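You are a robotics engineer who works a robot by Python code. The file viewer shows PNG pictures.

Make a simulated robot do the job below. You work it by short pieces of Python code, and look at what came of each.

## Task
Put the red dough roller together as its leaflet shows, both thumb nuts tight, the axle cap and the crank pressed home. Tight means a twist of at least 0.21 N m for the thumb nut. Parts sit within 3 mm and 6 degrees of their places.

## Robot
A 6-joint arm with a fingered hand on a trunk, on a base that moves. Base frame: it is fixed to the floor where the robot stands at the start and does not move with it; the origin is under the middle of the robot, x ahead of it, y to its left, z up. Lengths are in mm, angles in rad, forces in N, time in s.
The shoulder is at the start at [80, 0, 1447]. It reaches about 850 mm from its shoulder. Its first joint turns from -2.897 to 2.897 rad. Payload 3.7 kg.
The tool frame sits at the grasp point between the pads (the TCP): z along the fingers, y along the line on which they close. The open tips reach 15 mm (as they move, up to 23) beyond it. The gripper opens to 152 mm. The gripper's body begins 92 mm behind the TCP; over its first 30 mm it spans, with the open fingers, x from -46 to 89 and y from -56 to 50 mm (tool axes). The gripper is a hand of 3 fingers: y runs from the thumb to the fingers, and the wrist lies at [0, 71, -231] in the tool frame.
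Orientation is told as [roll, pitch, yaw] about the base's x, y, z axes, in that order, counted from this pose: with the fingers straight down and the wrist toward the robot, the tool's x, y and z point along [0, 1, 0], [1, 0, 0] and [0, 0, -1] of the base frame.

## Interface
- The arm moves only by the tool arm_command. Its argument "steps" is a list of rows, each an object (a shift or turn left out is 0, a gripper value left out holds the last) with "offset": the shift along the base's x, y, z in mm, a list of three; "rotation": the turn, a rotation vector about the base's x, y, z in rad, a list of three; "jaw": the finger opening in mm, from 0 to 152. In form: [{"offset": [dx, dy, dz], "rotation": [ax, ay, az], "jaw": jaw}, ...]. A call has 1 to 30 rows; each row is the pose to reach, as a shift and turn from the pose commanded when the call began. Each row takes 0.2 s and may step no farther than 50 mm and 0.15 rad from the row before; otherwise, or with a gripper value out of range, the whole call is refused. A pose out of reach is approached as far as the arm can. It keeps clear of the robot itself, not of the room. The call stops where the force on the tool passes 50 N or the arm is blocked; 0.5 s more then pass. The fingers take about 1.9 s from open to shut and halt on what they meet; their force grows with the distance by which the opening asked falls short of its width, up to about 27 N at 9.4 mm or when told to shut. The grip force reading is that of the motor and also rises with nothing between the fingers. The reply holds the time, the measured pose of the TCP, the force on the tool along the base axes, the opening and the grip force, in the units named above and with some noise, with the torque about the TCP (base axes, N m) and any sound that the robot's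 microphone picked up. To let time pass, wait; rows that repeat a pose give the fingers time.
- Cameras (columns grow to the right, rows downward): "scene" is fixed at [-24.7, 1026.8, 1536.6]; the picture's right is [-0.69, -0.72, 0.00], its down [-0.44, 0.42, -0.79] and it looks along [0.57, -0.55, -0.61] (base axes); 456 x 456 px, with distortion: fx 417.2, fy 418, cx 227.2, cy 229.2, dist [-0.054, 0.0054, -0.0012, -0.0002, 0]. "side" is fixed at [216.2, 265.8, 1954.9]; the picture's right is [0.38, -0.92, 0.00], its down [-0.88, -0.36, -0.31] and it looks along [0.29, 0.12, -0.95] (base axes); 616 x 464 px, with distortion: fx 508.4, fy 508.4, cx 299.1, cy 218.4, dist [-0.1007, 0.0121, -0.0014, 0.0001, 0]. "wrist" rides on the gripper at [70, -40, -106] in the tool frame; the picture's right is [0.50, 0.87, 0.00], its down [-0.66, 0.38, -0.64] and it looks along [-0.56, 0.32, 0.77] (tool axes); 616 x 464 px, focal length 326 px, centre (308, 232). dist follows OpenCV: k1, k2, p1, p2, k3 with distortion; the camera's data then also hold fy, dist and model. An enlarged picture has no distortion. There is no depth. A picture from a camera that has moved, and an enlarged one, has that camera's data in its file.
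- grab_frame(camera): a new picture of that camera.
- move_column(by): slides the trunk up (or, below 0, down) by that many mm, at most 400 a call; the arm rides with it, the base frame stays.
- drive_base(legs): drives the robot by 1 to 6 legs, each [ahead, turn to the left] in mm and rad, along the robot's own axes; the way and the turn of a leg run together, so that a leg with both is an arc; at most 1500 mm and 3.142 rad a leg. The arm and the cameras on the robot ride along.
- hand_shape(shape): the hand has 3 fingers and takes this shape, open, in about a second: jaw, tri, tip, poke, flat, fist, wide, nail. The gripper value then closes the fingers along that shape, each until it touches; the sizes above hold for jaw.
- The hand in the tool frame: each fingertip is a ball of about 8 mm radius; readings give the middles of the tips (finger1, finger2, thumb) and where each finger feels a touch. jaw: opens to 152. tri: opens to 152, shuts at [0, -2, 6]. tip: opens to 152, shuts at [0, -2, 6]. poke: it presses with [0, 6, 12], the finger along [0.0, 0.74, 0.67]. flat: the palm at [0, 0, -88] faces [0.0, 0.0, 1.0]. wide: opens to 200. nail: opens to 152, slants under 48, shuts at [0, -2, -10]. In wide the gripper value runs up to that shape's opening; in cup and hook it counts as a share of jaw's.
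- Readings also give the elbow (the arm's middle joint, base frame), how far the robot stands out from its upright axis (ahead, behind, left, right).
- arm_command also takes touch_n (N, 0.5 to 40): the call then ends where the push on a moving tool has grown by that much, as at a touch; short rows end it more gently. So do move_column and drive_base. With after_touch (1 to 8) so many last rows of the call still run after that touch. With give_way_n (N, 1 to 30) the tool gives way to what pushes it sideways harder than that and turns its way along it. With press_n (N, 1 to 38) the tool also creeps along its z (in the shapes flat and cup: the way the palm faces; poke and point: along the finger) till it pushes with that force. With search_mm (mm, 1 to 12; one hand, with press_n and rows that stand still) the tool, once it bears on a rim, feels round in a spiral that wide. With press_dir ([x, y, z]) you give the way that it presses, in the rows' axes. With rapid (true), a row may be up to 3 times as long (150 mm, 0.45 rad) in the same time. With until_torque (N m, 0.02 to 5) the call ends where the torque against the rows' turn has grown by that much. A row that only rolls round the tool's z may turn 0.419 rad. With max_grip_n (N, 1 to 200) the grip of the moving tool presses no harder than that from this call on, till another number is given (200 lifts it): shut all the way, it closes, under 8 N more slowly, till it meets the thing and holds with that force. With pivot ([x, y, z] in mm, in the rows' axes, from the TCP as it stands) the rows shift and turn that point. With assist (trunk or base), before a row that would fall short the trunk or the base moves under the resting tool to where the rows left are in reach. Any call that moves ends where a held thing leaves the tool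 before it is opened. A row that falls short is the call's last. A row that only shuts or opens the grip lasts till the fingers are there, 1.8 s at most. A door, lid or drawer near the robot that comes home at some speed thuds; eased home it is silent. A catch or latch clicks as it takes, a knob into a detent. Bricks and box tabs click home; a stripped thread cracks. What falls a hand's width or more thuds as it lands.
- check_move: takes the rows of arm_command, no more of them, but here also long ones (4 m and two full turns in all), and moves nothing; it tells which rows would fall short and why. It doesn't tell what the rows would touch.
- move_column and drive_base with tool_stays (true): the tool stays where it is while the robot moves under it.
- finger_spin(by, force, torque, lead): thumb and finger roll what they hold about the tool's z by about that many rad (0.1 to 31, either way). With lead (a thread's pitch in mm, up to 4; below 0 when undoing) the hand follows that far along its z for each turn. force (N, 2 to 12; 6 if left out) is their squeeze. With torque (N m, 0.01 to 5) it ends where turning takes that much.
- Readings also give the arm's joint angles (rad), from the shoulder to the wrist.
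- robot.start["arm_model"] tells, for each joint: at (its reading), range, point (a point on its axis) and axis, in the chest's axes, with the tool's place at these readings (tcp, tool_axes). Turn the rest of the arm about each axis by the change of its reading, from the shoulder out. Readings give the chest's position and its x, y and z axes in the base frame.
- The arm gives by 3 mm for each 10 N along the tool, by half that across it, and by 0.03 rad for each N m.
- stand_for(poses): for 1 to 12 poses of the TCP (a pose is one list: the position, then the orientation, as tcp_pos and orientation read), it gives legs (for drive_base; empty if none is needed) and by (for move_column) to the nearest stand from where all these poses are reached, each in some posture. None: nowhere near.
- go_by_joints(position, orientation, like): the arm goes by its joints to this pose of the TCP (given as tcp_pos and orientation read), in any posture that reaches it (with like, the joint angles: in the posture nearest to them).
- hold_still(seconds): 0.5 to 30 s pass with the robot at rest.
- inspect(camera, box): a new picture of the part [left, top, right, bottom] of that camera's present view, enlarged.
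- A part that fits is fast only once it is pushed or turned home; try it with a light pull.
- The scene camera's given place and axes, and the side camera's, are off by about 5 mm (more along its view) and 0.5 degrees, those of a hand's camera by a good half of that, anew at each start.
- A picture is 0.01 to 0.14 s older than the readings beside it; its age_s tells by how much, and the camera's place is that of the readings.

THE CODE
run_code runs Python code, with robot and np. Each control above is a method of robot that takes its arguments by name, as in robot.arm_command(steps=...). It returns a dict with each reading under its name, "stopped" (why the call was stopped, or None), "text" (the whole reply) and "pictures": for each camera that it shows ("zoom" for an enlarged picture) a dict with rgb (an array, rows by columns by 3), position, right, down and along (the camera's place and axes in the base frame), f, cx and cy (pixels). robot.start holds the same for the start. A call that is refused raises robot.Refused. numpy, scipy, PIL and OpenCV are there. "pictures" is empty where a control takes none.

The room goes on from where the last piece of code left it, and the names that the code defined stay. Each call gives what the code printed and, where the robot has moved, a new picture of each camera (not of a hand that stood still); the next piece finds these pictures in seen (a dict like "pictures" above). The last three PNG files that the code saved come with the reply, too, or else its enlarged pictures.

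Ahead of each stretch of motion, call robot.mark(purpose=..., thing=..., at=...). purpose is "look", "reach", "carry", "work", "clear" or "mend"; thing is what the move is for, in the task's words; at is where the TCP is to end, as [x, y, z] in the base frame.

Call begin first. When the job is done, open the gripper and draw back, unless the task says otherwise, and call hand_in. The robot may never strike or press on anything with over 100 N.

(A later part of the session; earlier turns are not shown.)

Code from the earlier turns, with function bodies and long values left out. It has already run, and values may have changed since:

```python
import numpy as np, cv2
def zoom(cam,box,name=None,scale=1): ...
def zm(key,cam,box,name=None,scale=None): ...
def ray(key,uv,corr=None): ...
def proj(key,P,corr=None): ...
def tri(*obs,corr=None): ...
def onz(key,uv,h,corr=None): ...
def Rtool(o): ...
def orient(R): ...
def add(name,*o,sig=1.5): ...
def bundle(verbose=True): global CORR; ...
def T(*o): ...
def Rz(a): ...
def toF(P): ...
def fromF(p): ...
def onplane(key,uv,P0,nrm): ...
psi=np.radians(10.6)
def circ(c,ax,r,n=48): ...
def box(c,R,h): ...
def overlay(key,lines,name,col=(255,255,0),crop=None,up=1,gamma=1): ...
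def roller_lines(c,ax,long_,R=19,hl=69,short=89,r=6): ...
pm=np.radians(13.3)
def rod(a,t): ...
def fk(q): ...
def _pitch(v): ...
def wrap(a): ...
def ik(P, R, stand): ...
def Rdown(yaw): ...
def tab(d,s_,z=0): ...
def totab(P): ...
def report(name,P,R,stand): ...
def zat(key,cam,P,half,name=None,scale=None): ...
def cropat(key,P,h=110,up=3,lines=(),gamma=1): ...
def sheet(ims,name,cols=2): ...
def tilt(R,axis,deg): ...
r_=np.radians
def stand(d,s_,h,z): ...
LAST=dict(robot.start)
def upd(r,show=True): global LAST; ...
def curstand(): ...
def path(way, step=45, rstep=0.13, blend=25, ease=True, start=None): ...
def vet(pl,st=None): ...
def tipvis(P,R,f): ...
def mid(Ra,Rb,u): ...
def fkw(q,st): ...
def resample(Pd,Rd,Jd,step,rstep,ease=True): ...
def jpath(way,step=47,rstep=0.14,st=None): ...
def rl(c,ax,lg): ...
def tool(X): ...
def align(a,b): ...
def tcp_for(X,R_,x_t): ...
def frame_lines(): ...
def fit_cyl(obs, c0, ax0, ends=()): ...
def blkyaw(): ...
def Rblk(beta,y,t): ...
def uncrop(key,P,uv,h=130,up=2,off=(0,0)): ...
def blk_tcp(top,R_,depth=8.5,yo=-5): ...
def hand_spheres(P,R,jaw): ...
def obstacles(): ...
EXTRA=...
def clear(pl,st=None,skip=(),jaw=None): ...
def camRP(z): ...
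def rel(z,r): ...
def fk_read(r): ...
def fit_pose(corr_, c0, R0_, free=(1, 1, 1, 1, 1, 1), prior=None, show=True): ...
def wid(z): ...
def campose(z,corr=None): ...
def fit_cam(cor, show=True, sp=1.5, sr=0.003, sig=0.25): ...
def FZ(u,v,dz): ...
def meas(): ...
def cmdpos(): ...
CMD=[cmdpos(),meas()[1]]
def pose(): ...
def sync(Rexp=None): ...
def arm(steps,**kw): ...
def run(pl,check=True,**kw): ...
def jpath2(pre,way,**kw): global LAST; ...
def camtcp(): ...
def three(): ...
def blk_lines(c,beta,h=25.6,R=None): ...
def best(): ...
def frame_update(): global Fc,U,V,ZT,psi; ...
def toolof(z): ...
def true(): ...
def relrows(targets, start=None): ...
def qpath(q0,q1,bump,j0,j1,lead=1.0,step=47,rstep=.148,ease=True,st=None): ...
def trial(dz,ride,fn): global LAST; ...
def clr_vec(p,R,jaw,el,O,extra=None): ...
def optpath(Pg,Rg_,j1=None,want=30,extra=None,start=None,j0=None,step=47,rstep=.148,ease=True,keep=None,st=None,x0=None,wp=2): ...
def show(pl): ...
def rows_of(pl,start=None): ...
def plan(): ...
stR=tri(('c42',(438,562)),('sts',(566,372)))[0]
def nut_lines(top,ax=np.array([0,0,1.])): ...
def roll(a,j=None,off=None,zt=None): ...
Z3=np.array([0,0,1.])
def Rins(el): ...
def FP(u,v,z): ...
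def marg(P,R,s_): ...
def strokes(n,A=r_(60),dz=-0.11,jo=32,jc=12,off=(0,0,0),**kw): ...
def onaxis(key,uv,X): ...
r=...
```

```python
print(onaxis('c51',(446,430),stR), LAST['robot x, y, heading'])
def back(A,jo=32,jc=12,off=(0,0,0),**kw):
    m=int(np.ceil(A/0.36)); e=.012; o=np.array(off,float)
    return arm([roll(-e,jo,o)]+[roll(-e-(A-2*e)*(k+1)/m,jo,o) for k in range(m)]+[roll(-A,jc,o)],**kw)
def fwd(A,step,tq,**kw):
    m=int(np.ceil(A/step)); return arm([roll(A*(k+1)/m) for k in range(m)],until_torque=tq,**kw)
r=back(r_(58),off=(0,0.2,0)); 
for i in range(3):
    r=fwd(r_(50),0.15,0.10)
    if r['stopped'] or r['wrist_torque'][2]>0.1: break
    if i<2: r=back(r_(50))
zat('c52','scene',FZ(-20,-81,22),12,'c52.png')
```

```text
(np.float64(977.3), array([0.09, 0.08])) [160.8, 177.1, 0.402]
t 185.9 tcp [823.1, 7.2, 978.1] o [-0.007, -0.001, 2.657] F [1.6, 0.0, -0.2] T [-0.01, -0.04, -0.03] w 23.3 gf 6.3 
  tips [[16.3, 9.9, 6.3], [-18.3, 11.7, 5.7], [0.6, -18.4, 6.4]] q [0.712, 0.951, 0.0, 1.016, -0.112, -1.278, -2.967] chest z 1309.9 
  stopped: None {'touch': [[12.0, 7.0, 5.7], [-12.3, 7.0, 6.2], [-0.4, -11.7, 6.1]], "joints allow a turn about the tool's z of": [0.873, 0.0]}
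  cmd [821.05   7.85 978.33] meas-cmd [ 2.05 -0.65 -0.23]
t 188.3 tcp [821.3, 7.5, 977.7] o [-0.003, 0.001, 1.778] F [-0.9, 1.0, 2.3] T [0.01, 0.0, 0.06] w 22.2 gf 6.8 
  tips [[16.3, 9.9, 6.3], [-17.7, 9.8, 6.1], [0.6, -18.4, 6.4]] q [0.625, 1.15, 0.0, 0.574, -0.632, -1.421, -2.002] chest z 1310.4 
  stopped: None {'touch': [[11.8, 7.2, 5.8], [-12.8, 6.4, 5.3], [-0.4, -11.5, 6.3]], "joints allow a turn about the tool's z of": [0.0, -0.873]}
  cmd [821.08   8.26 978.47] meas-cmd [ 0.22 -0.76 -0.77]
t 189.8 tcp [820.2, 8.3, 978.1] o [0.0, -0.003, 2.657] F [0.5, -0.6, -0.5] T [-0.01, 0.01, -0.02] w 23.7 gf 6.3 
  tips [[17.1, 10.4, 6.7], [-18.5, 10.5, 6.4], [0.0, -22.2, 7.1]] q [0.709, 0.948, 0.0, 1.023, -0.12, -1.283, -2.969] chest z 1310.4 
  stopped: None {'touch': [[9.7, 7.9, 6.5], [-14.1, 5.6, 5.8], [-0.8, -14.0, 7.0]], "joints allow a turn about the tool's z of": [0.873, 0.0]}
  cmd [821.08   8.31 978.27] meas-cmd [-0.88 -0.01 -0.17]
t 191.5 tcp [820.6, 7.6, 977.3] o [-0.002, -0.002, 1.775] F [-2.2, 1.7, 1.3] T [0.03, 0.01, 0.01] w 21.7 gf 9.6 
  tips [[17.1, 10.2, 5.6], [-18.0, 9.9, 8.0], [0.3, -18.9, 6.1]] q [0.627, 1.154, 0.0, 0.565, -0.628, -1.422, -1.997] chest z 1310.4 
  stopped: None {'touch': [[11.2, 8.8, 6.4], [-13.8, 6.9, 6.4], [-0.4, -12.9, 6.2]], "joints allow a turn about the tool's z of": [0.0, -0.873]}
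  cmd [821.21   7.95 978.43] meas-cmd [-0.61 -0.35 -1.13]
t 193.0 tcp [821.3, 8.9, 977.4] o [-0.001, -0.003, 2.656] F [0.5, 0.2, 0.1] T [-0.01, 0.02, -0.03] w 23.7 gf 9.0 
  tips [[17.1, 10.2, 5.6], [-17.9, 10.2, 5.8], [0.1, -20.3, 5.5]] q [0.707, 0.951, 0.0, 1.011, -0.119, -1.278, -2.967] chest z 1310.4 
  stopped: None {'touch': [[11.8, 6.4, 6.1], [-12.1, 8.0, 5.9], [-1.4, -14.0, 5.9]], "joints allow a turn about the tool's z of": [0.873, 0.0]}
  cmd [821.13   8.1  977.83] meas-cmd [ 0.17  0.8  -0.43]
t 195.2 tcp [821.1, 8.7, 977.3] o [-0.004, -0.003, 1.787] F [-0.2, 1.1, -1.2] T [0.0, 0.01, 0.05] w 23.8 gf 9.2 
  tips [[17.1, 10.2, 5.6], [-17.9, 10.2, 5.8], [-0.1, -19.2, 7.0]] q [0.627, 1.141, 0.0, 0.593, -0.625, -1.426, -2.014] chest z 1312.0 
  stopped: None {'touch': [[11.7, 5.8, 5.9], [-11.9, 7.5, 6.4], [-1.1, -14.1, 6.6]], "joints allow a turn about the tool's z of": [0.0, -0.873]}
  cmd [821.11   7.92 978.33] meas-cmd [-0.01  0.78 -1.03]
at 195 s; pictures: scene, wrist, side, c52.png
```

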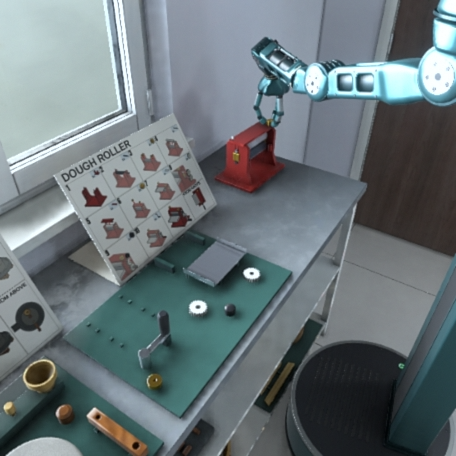

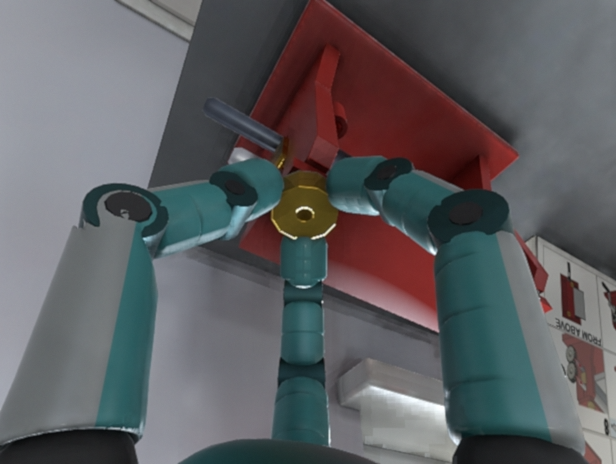

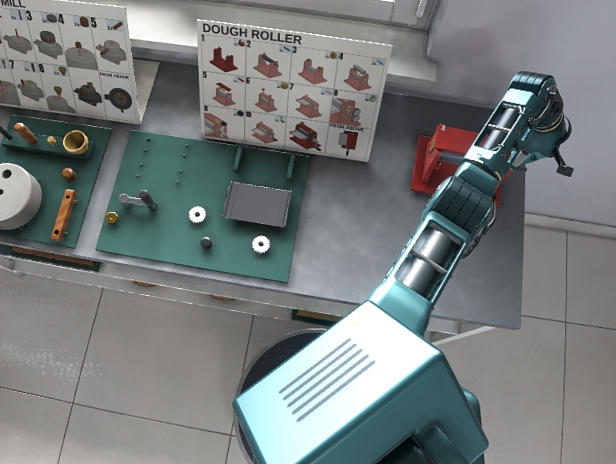

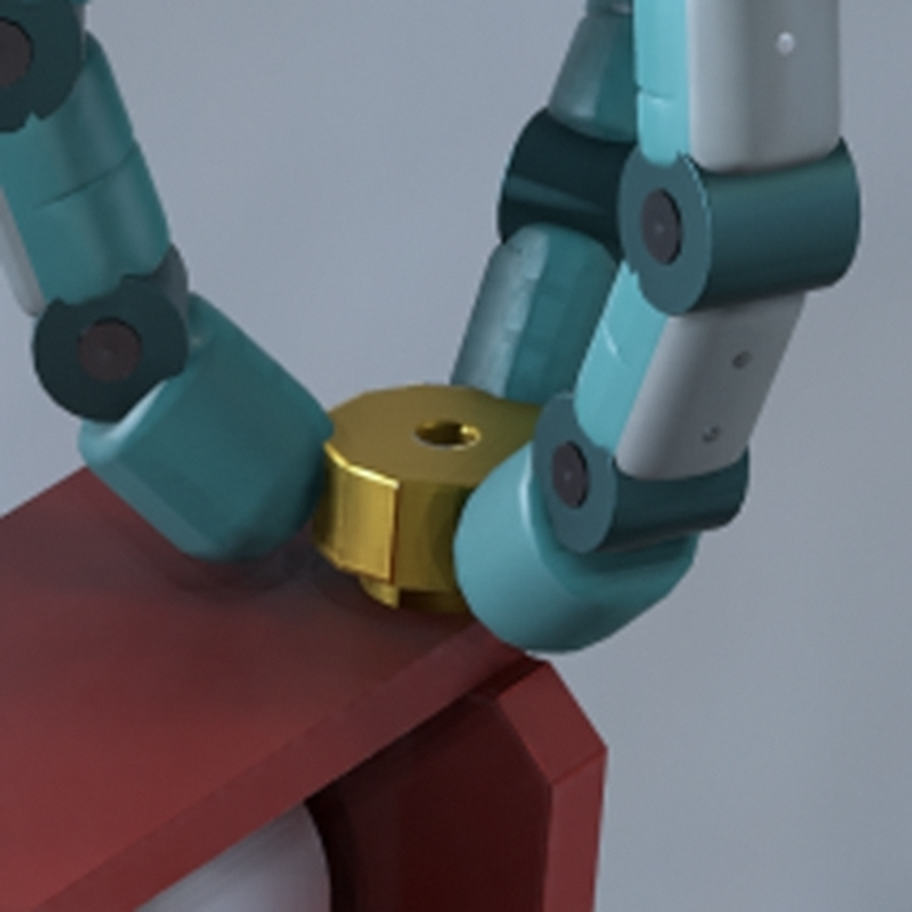

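```python
print(onaxis('c52',(446,434),stR))
for i in range(3):
    r=back(r_(50))
    r=fwd(r_(50),0.15,0.10)
    if r['stopped'] or r['wrist_torque'][2]>0.1: break
zat('c53','scene',FZ(-20,-81,22),12,'c53.png')
```

```text
(np.float64(976.85), array([0.07, 0.06]))
t 197.0 tcp [821.3, 6.2, 977.8] o [-0.006, -0.003, 2.655] F [0.7, 2.0, -0.3] T [0.0, 0.03, -0.01] w 23.3 gf 9.0 
  tips [[15.9, 9.6, 6.4], [-17.9, 10.2, 5.8], [-0.1, -19.2, 7.0]] q [0.71, 0.951, 0.0, 1.014, -0.113, -1.278, -2.967] chest z 1312.0 
  stopped: None {'touch': [[11.0, 6.6, 6.0], [-13.1, 6.2, 5.6], [-0.2, -13.3, 6.8]], "joints allow a turn about the tool's z of": [0.873, 0.0]}
  cmd [821.18   7.91 978.6 ] meas-cmd [ 0.12 -1.71 -0.8 ]
t 198.8 tcp [822.3, 8.9, 978.9] o [-0.005, -0.003, 1.917] F [0.2, 3.0, 1.5] T [0.01, -0.03, 0.0] w 23.7 gf 9.1 
  tips [[15.9, 9.6, 6.4], [-17.9, 10.2, 5.8], [-0.4, -19.6, 5.1]] q [0.637, 1.084, 0.0, 0.723, -0.572, -1.405, -2.169] chest z 1310.3 
  stopped: stopped in row 6: the torque grew by the amount asked; the commanded pose is now the measured one {'touch': [[11.3, 6.9, 6.2], [-12.6, 6.9, 5.8], [1.1, -12.8, 5.0]], "joints allow a turn about the tool's z of": [0.175, -0.698], 'stopped in row 6': 'the torque grew by the amount asked; the commanded pose is now the measured one'}
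  cmd [821.58   7.37 978.16] meas-cmd [0.72 1.53 0.74]
at 199 s; pictures: scene, wrist, side, c53.png
```

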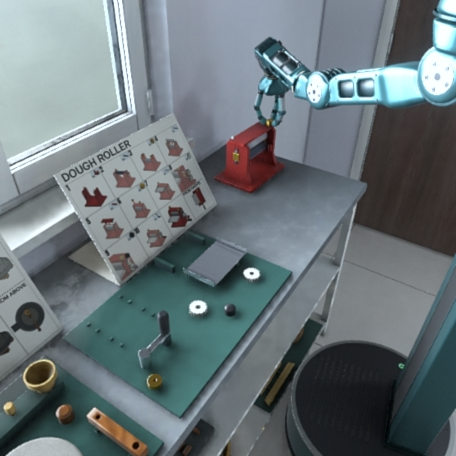

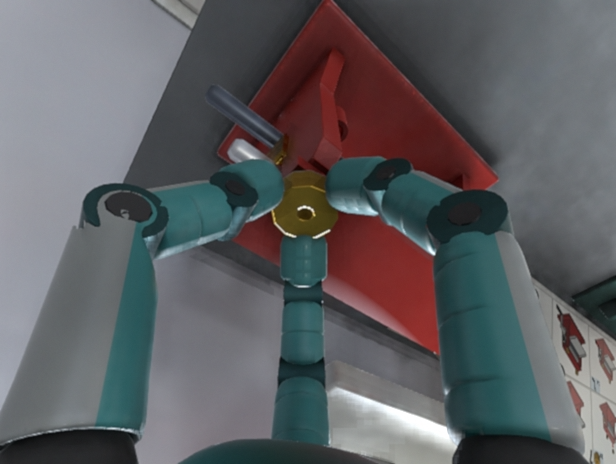

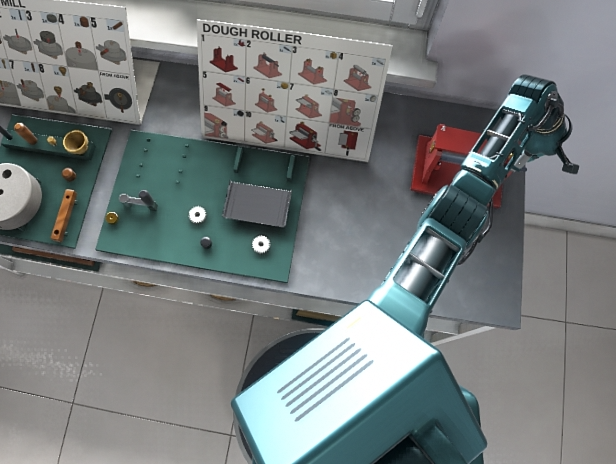

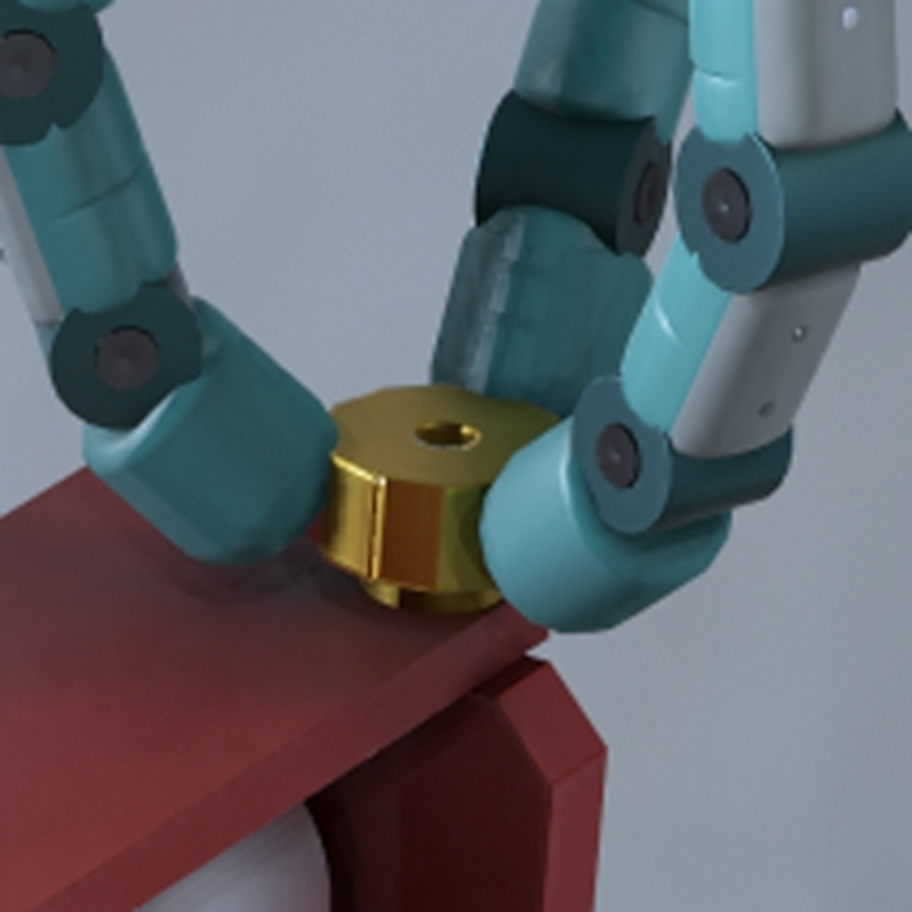

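```python
zat('w53','wrist',FZ(-20,-81,25),80,'w53.png')
```

```text
at 199 s; pictures: w53.png
```

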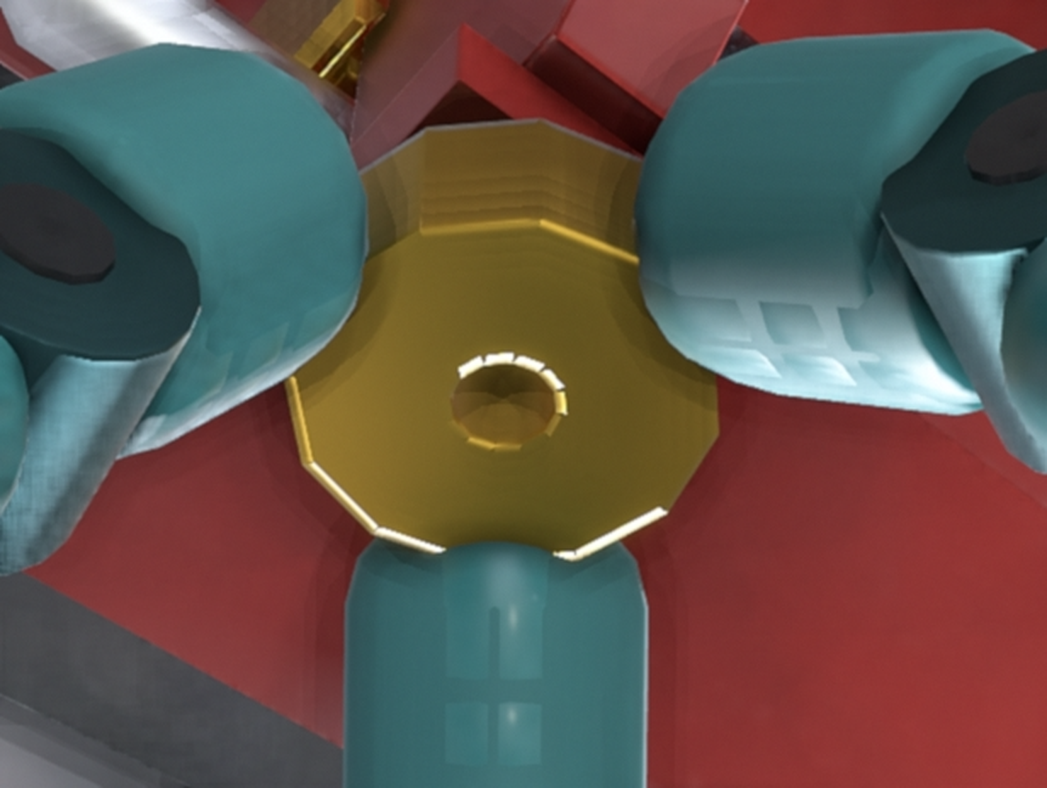

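```python
r=back(r_(36),jc=0,max_grip_n=20)
r=fwd(0.72,0.04,0.28)
print(r['text'])
zat('w54','wrist',FZ(-20,-81,25),80,'w54.png');zat('c54','scene',FZ(-20,-81,22),12,'c54.png')
```

```text
t 200.8 tcp [820.8, 5.9, 977.7] o [-0.005, -0.003, 2.548] F [-0.1, -1.1, -2.6] T [-0.06, 0.01, 0.01] w 24.9 gf 17.4 
  tips [[15.3, 9.2, 5.3], [-18.7, 10.6, 5.7], [0.1, -18.1, 5.4]] q [0.698, 0.955, 0.0, 1.004, -0.194, -1.288, -2.852] chest z 1311.3 
  stopped: None {'touch': [[9.9, 5.9, 4.8], [-14.5, 7.6, 5.4], [0.0, -11.7, 5.1]], "joints allow a turn about the tool's z of": [0.873, 0.0]}
  cmd [821.72   7.74 978.19] meas-cmd [-0.92 -1.84 -0.49]
t 205.7 tcp [819.4, 7.0, 977.0] o [0.004, -0.001, 1.841] F [-3.2, -1.9, -3.5] T [0.03, 0.04, 0.26] w 24.9 gf 20.0 
  tips [[15.3, 9.2, 5.3], [-18.0, 10.8, 6.2], [0.1, -18.1, 5.4]] q [0.628, 1.117, 0.0, 0.646, -0.609, -1.421, -2.08] chest z 1310.6 
  stopped: None {'touch': [[10.7, 7.4, 4.3], [-14.6, 8.5, 5.8], [-0.2, -11.6, 5.3]], "joints allow a turn about the tool's z of": [0.175, -0.873]}
  cmd [821.76   7.63 978.37] meas-cmd [-2.36 -0.63 -1.37]
time_s: 205.7
tcp_pos: [819.4, 7.0, 977.0]
orientation: [0.004, -0.001, 1.841]
contact_force: [-3.2, -1.9, -3.5]
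wrist_torque: [0.03, 0.04, 0.26]
gripper_width: 24.9
grip_force: 20.0
shape: tip
fingertips: [[15.3, 9.2, 5.3], [-18.0, 10.8, 6.2], [0.1, -18.1, 5.4]]
touch: [[10.7, 7.4, 4.3], [-14.6, 8.5, 5.8], [-0.2, -11.6, 5.3]]
joint angles: [0.628, 1.117, 0.0, 0.646, -0.609, -1.421, -2.08]
elbow: [545.5, 136.4, 1193.9]
joints allow a turn about the tool's z of: [0.175, -0.873]
trunk travel left (down, up): [-671.0, 169.0]
robot x, y, heading: [160.8, 177.1, 0.402]
stands out: [607.0, 268.0, 304.0, 481.0]
chest position: [157.9, 173.8, 1310.6]
chest axes: [[0.9196, 0.3929, 0.0], [-0.3929, 0.9196, 0.0007], [0.0003, -0.0006, 1.0]]
at 206 s; pictures: scene, wrist, side, w54.png, c54.png
```

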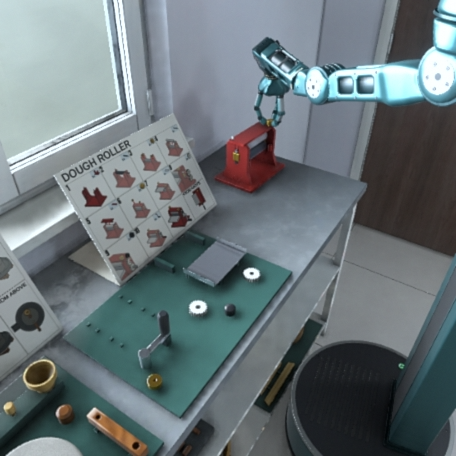

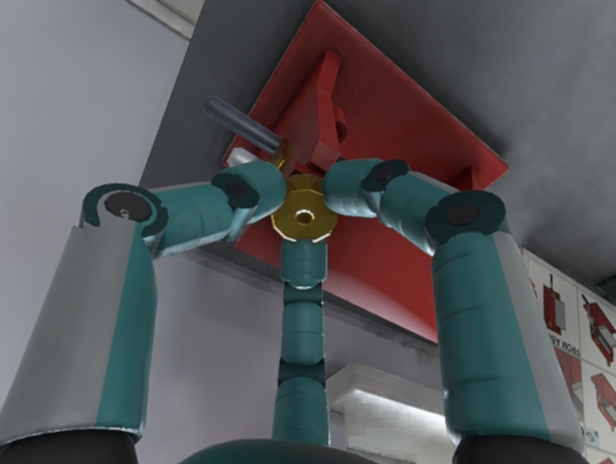

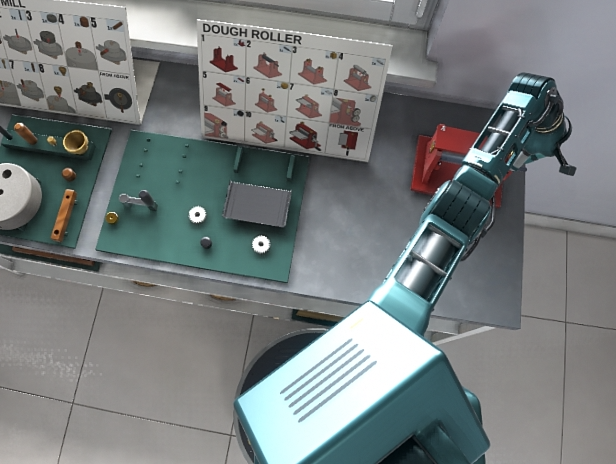

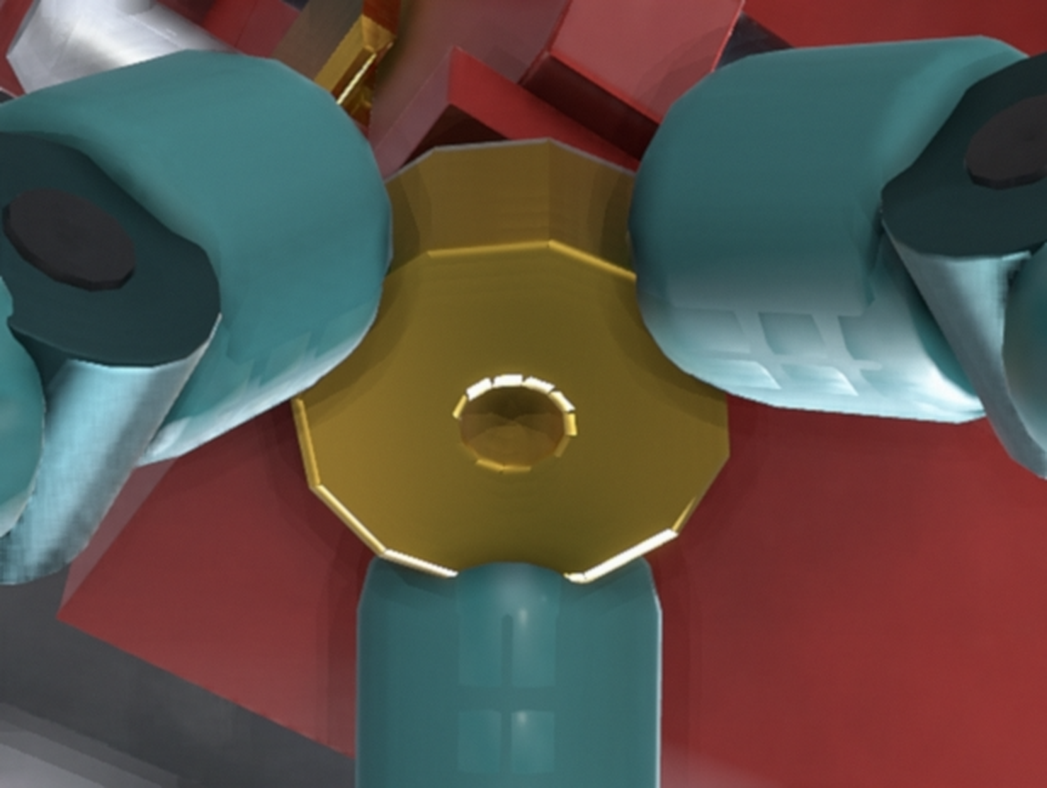

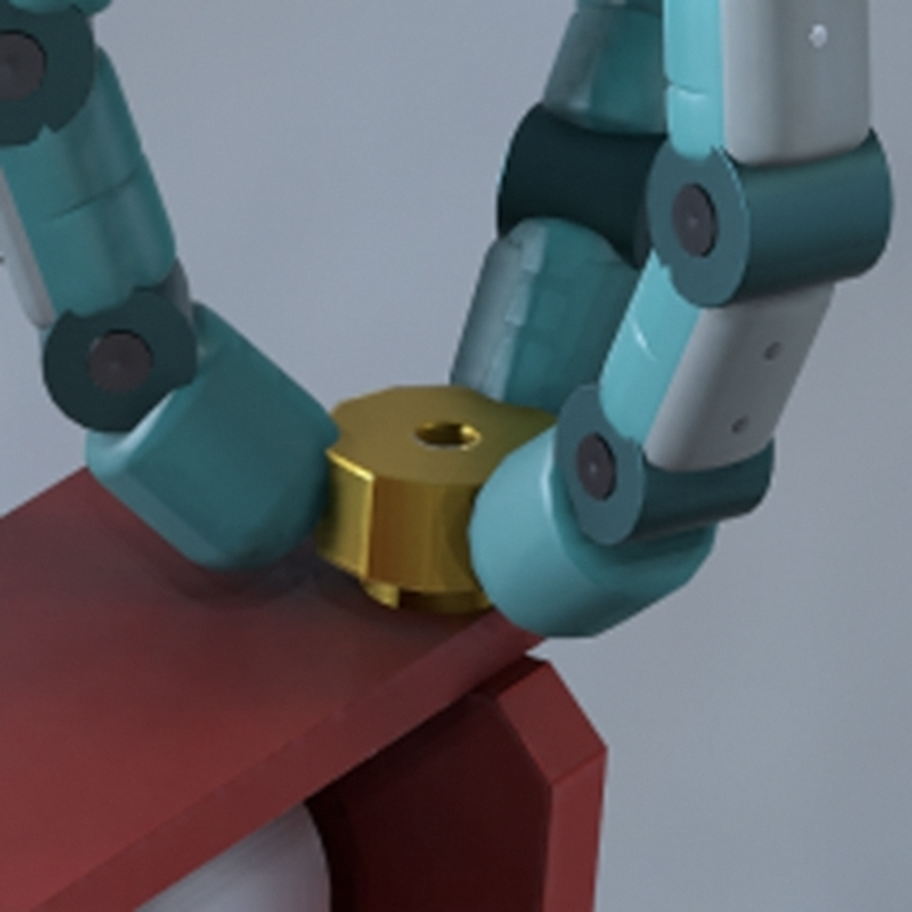

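```python
r=arm([roll(a) for a in (0.04,0.08,0.11,0.14)])
print(r['text'][:400])
zat('w55','wrist',FZ(-20,-81,25),80,'w55.png')
```

```text
t 207.0 tcp [819.1, 7.2, 977.0] o [0.0, 0.002, 1.701] F [-3.7, -1.5, -2.4] T [0.06, 0.02, 0.28] w 24.9 gf 20.0 
  tips [[15.3, 9.2, 5.3], [-18.0, 10.8, 6.2], [0.1, -18.1, 5.4]] q [0.621, 1.189, 0.0, 0.483, -0.658, -1.429, -1.904] chest z 1310.6 
  stopped: None {'touch': [[10.6, 7.7, 5.1], [-13.5, 7.9, 6.1], [-0.1, -13.3, 5.7]], "joints allow a turn about the tool's z of": [0.0, -0.873]}
  cmd [821.75   7.6  978.37] meas-cmd [-2.65 -0.4  -1.37]
time_s: 207.0
tcp_pos: [819.1, 7.2, 977.0]
orientation: [0.0, 0.002, 1.701]
contact_force: [-3.7, -1.5, -2.4]
wrist_torque: [0.06, 0.02, 0.28]
gripper_width: 24.9
grip_force: 20.0
shape: tip
fingertips: [[15.3, 9.2, 5.3], [-18.0, 10.8, 6.2], [0.1, -18.1, 5.4]]
touch: [[10.6, 7.7, 5.1], [-13.5, 7.9, 6.1], [-0.1, -13.3, 5.7]]
joint angles: [0.621, 1.189, 0.0, 0.483, -0.658, -1.429, -1.904]
elbow: [5
at 207 s; pictures: scene, wrist, side, w55.png
```

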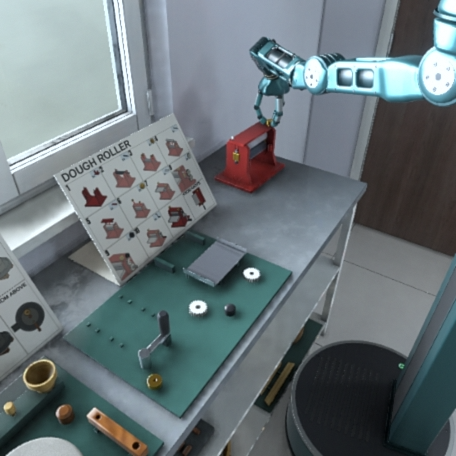

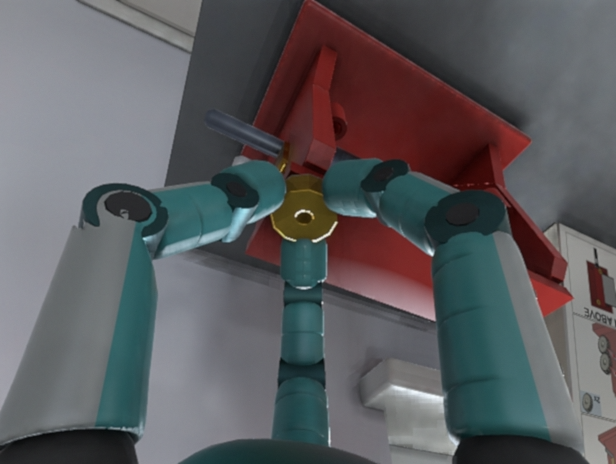

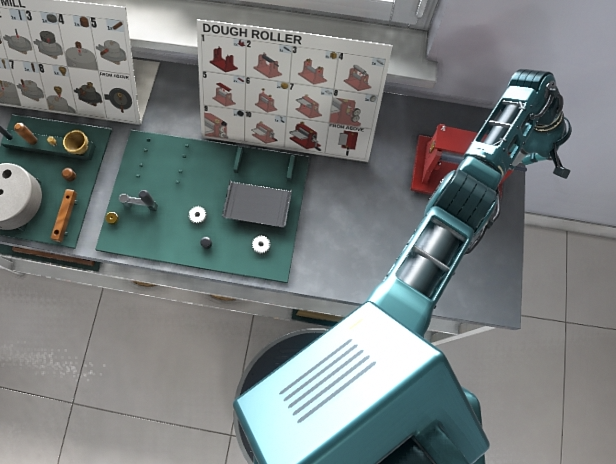

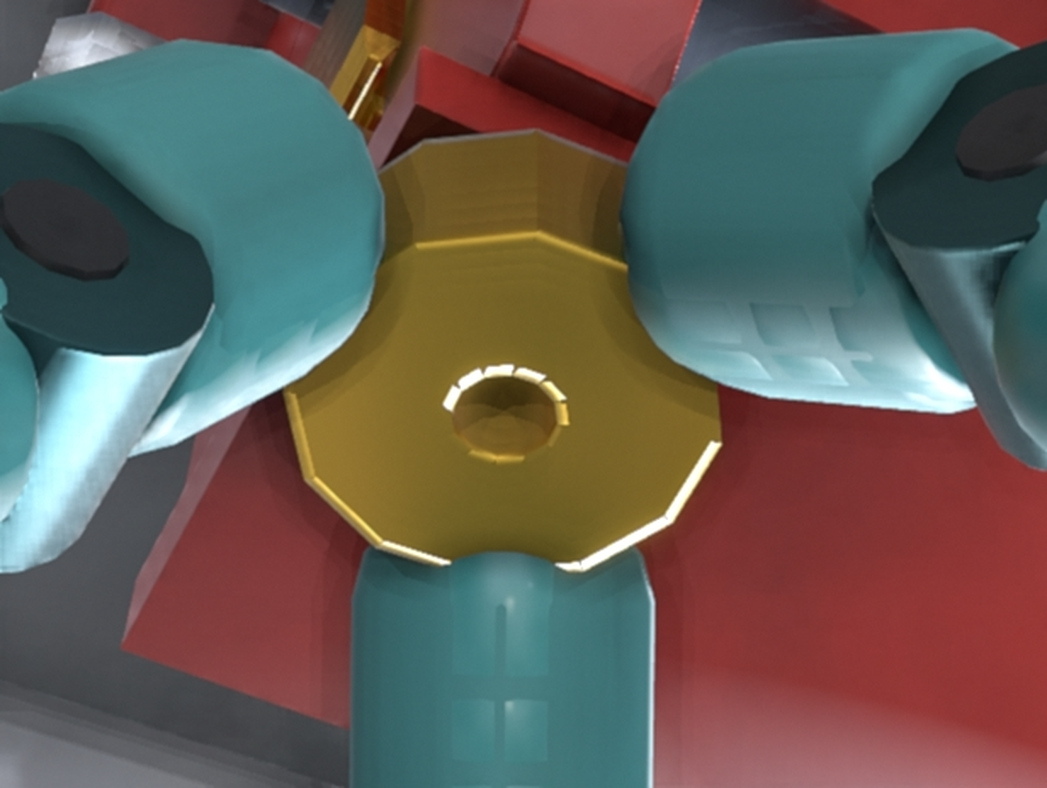

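```python
zat('n2s','side',[386.5,813.2,820],26,'n2s.png');zat('n2c','scene',[386.5,813.2,820],26,'n2c.png')
```

```text
at 207 s; pictures: n2s.png, n2c.png
```

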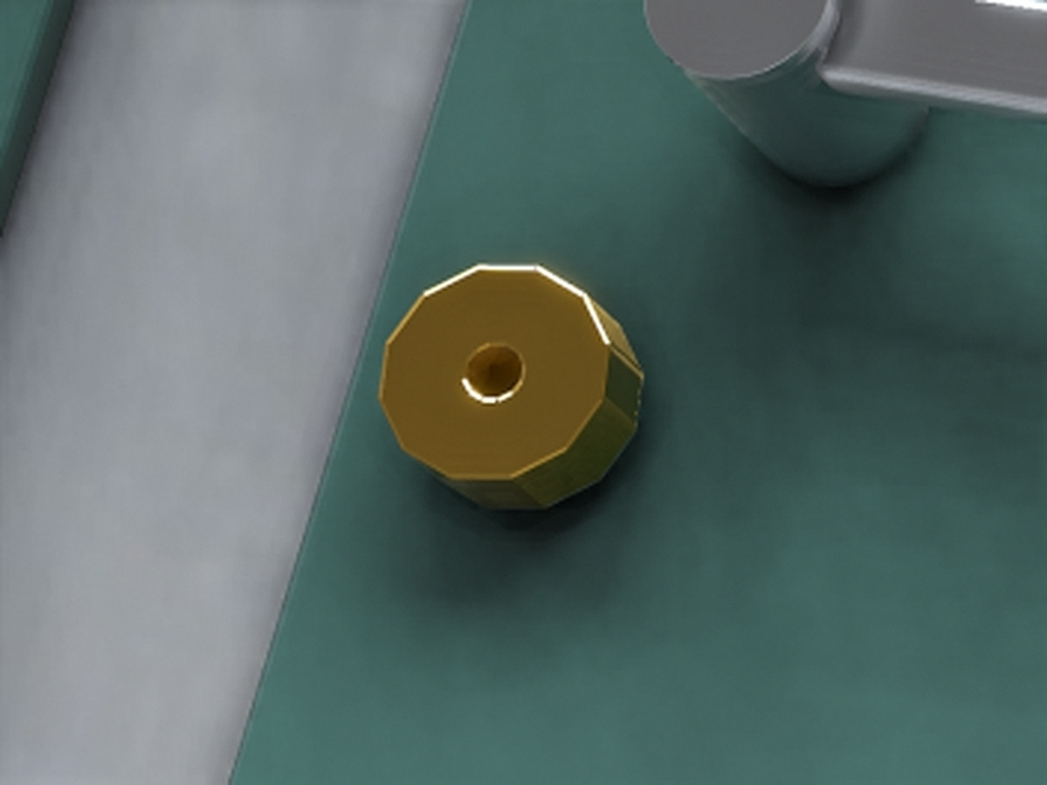

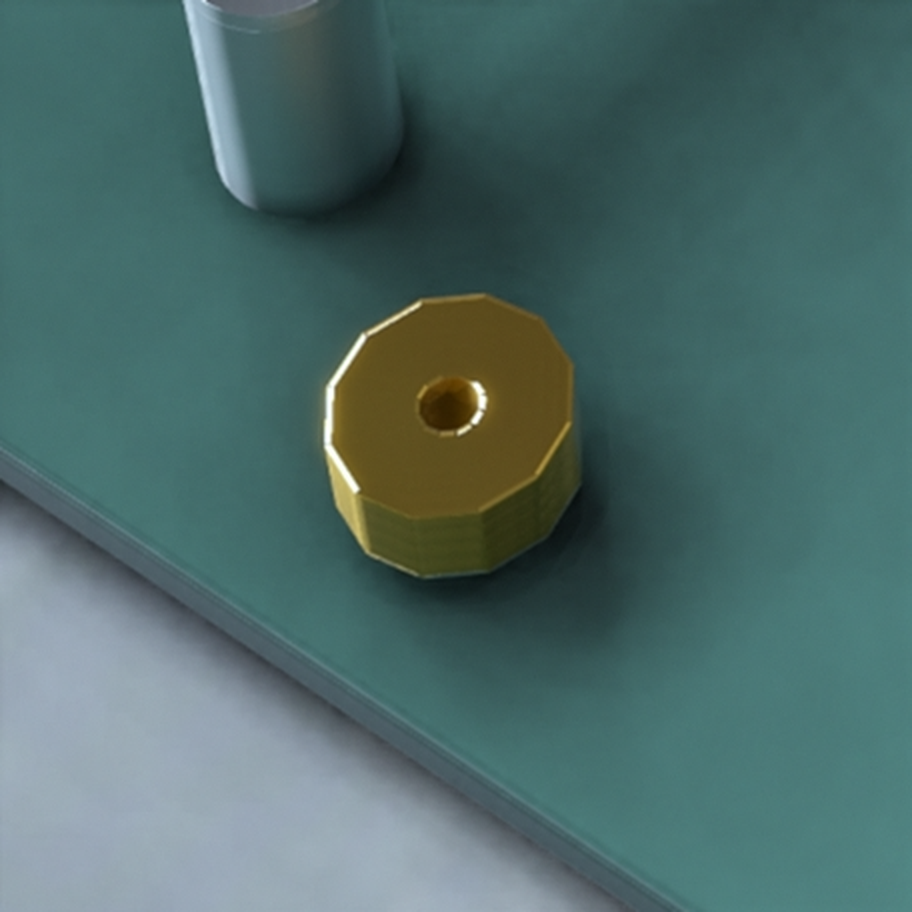

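```python
vs=[(480,266),(538,267),(585,295),(608,343),(603,398),(568,449),(512,478),(451,478),(403,448),(379,397),(387,343),(424,294)]
n2,e=tri(('n2s',(494,372)),('n2c',(451,405))); print(n2,e)
W_=np.array([onz('n2s',v,n2[2]) for v in vs]); c=W_.mean(0); print(c,(np.degrees(np.arctan2(*(W_-c)[:,[1,0]].T))%30).round())
EXTRA['nutR']=(np.r_[stR[:2],968.4],Rz(psi),[14,14,8.5])
EXTRA['hub']=(np.array([436.4,799.3,830]),Rz(pm),[11,11,19]); EXTRA['carm']=(np.array([443.5,768,846]),Rz(pm),[9,32,4])
EXTRA['mill']=(tab(150,1000,850),Rz(pm),[130,190,45])
for y in (-129,-135,-139): 
    for zc in (1200,1180): report('%d %d'%(y,zc),np.r_[n2[:2],828],Rdown(r_(y)),curstand()[:3]+(zc,))
```

```text
[386.32 813.19 828.6 ] [0.13, 0.13]
[386.57 813.23 828.6 ] [7. 7. 7. 8. 8. 8. 8. 7. 7. 6. 8. 7.]
-129 1200 D=581 ('q', array([-0.97,  0.97,  0.83, -0.33, -1.17, -2.63]), 'm 0.37', 'el', array([ -70.,  420., 1035.])) flip m -0.21
-129 1180 D=577 ('q', array([-0.97,  0.98,  0.88, -0.32, -1.23, -2.65]), 'm 0.35', 'el', array([ -69.,  422., 1019.])) flip m -0.27
-135 1200 D=585 ('q', array([-0.98,  0.99,  0.78, -0.4 , -1.19, -2.51]), 'm 0.50', 'el', array([ -71.,  425., 1041.])) flip m -0.23
-135 1180 D=580 ('q', array([-0.98,  1.  ,  0.84, -0.39, -1.25, -2.53]), 'm 0.47', 'el', array([ -71.,  426., 1024.])) flip m -0.29
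-139 1200 D=588 ('q', array([-0.99,  1.  ,  0.75, -0.44, -1.21, -2.42]), 'm 0.58', 'el', array([ -72.,  428., 1046.])) flip m -0.25
-139 1180 D=583 ('q', array([-0.99,  1.01,  0.8 , -0.44, -1.27, -2.45]), 'm 0.55', 'el', array([ -72.,  429., 1029.])) flip m -0.31
at 207 s; pictures: none, as the robot has not moved
```

```python
n2=np.array([386.45,813.2,828.4]); Rn2=Rdown(r_(-127.7)); P,R=pose()
pre=[(P,R,34),(P+[-1,0,10],R,40),(P+[-3,1,30],tilt(R,Z3,3),42)]
Hn2=np.r_[n2[:2],828+40+110]
main=optpath(Hn2,Rn2,j1=44,j0=42,start=pre[-1][:2],want=30)
pl=pre+main; show(pl)
trial(-110,False,lambda: clear([(np.r_[n2[:2],z],Rn2,44) for z in (868,848,828)]))
```

```text
rows 25 Dmax 605 joint margin 0.07 max dq 0.16 lowest elbow [ -16.  387. 1143.]
clear {'plateR': (12, 0, 19), 'studR': (10, 0, 9), 'light': (21, 0, 19), 'topplate': (3, 0, 19), 'nutR': (-3, 0, 9)}
[[ 334.  332.  337.  333.  324.  312.  294.  269.  237.  202.  167.  131.   96.]
 [-182. -180. -115.  -26.   63.  151.  237.  323.  407.  489.  567.  645.  703.]
 [ 978. 1008. 1026. 1039. 1036. 1020. 1002.  989.  984.  985.  986.  982.  978.]]
clear {'table': (2, 2, 9), 'handle': (21, 2, 3), 'hub': (17, 2, 6), 'carm': (18, 2, 5)}
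at 207 s; pictures: none, as the robot has not moved
```

```python
robot.mark(purpose='reach',thing='second thumb nut',at=[n2[0],n2[1],828.0])
r=run(pl)
r=upd(robot.move_column(by=-110)); sync(CMD[1]); three()
zat('w56','wrist',n2,150,'w56.png'); zat('c56','scene',FZ(0,0,10),40,'c56.png')
```

```text
t 214.9 tcp [387.6, 811.8, 975.8] o [-0.001, 0.002, -2.234] F [0.0, -0.5, -1.2] T [-0.03, 0.01, -0.01] w 44.7 gf 0.1 
  tips [[25.8, 15.1, 6.4], [-26.1, 14.8, 6.2], [-0.3, -30.9, 6.0]] q [-0.965, 0.977, 0.0, 0.948, -0.302, -1.293, -2.691] chest z 1310.4 
  stopped: None {"joints allow a turn about the tool's z of": [0.698, -0.175]}
  cmd [386.28 812.8  978.  ] meas-cmd [ 1.32 -1.   -2.2 ]
t 216.8 tcp [385.4, 812.1, 866.7] o [-0.001, 0.002, -2.234] F [-0.5, 1.1, -0.2] T [0.0, -0.02, 0.01] w 44.7 gf 0.1 
  tips [[25.8, 15.1, 6.4], [-26.1, 14.8, 6.2], [-0.3, -30.9, 6.0]] q [-0.965, 0.983, 0.0, 0.941, -0.302, -1.29, -2.69] chest z 1199.7 
  stopped: None {}
  cmd [386.68 811.6  866.27] meas-cmd [-1.28  0.5   0.43] cam-cmd [-0.35 -0.49  0.83] fk-cmd [0.8  0.72 0.77]
at 217 s; pictures: scene, wrist, side, w56.png, c56.png
```

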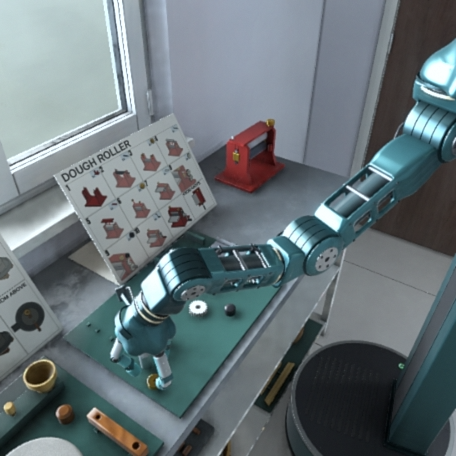

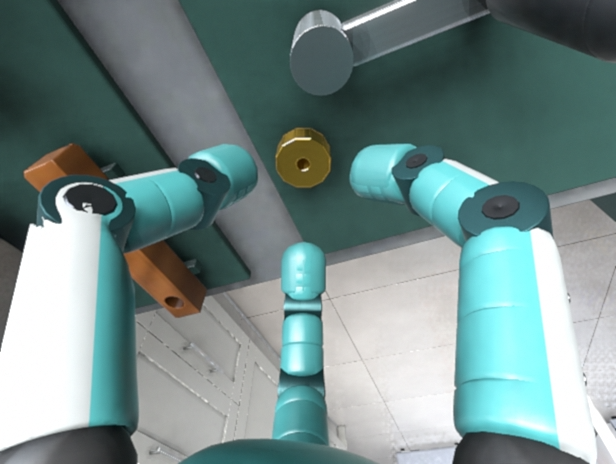

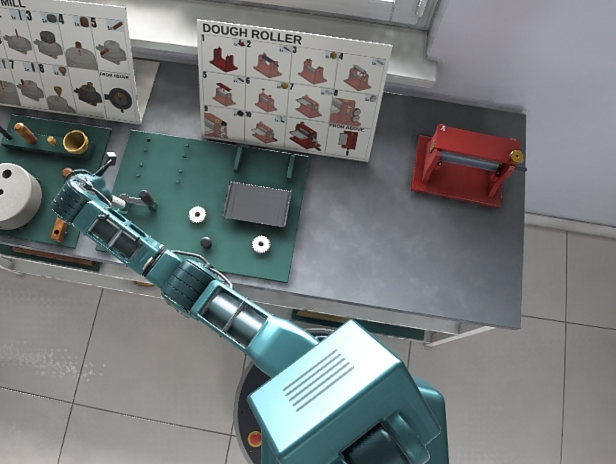

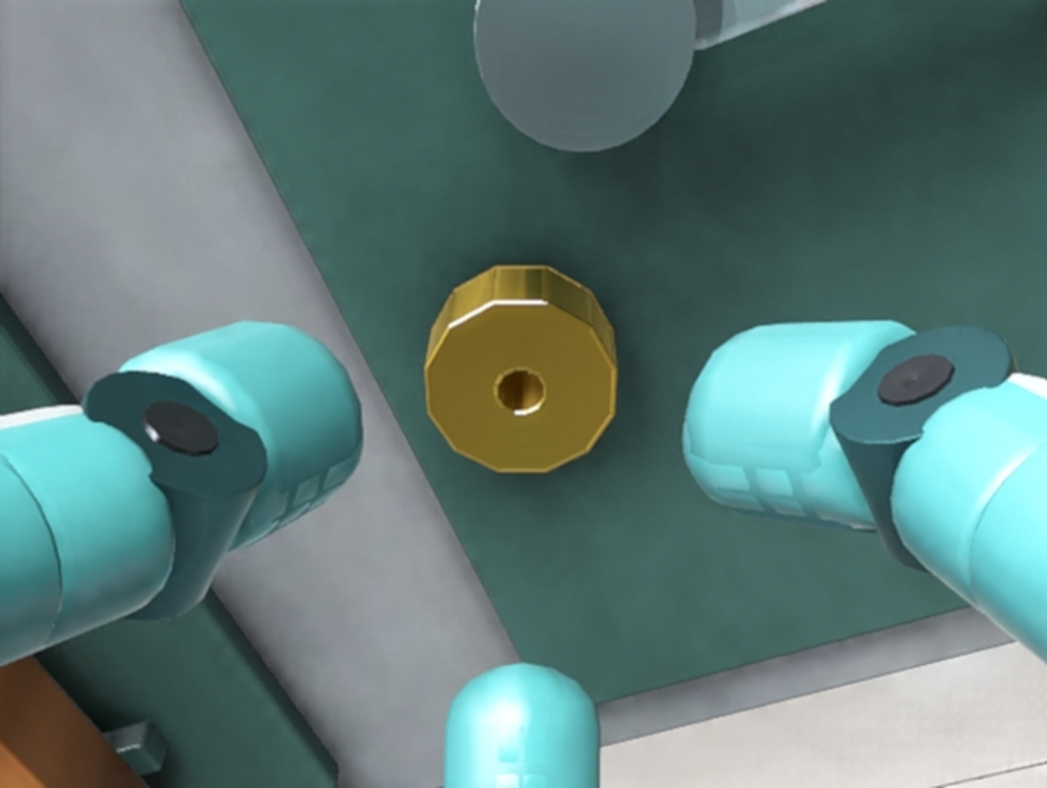

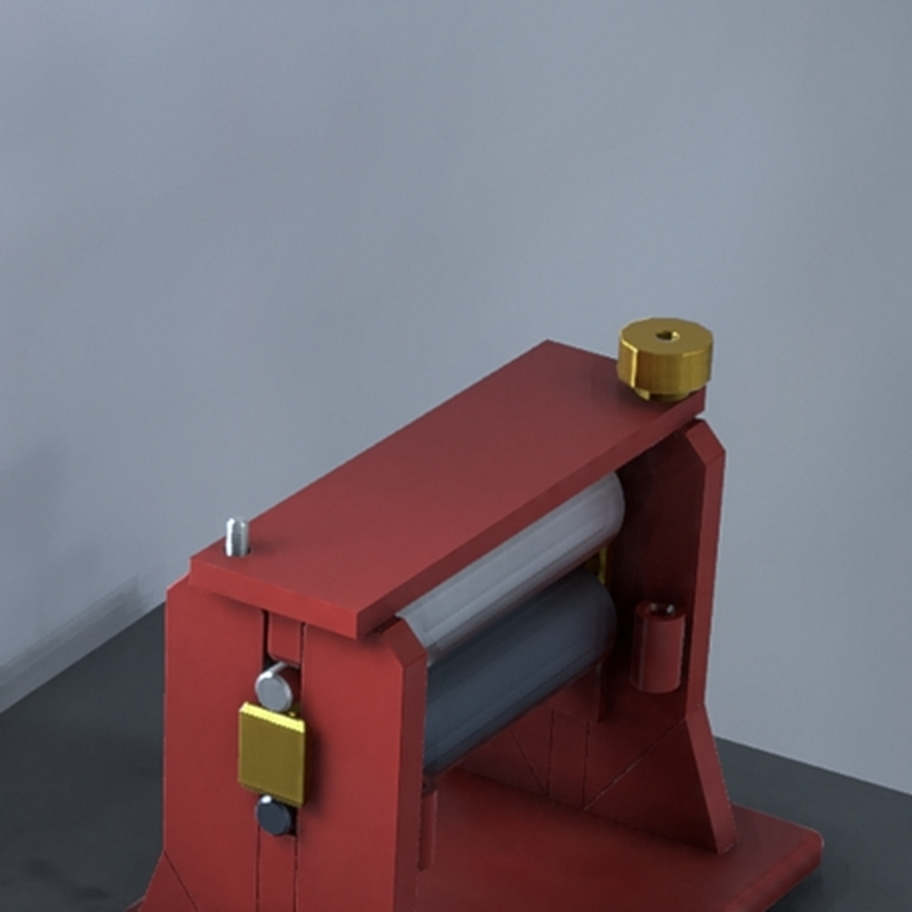

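```python
nw=onz('w56',(520,388),828.4); print(nw, camtcp(), best()[0])
Pb,_=best(); P,R=pose()
d=np.r_[(0.5*(nw-camtcp())+0.5*(n2-Pb))[:2],828.2-Pb[2]]; print(d)
pl=path([(P+d,Rn2,38)],step=22)+[(P+d,Rn2,0)]*2
r=run(pl,max_grip_n=9); three()
zat('w57','wrist',n2,110,'w57.png')
```

```text
[387.3  813.54 828.4 ] [386.34 811.11 867.09] [386.41 811.84 866.94]
[  0.5    1.89 -38.74]
t 219.1 tcp [387.8, 812.7, 826.3] o [-0.001, 0.002, -2.234] F [0.5, -0.5, -0.3] T [-0.02, 0.01, 0.02] w 22.3 gf 7.3 
  tips [[16.9, 9.5, 5.9], [-15.5, 8.4, 5.6], [-0.7, -19.5, 6.0]] q [-0.965, 0.96, 0.0, 0.836, -0.316, -1.169, -2.651] chest z 1199.7 
  stopped: None {'mean force': [0.11, 0.23, 0.53], 'touch': [[12.2, 7.2, 6.2], [-11.1, 7.4, 6.4], [-1.0, -13.3, 6.1]], "joints allow a turn about the tool's z of": [0.524, -0.175]}
  cmd [386.89 813.38 827.23] meas-cmd [ 0.91 -0.68 -0.93]
  cmd [386.89 813.38 827.23] meas-cmd [ 0.91 -0.68 -0.93] cam-cmd [-0.27 -0.49  0.06] fk-cmd [ 1.13  0.24 -0.7 ]
at 219 s; pictures: scene, wrist, side, w57.png
```

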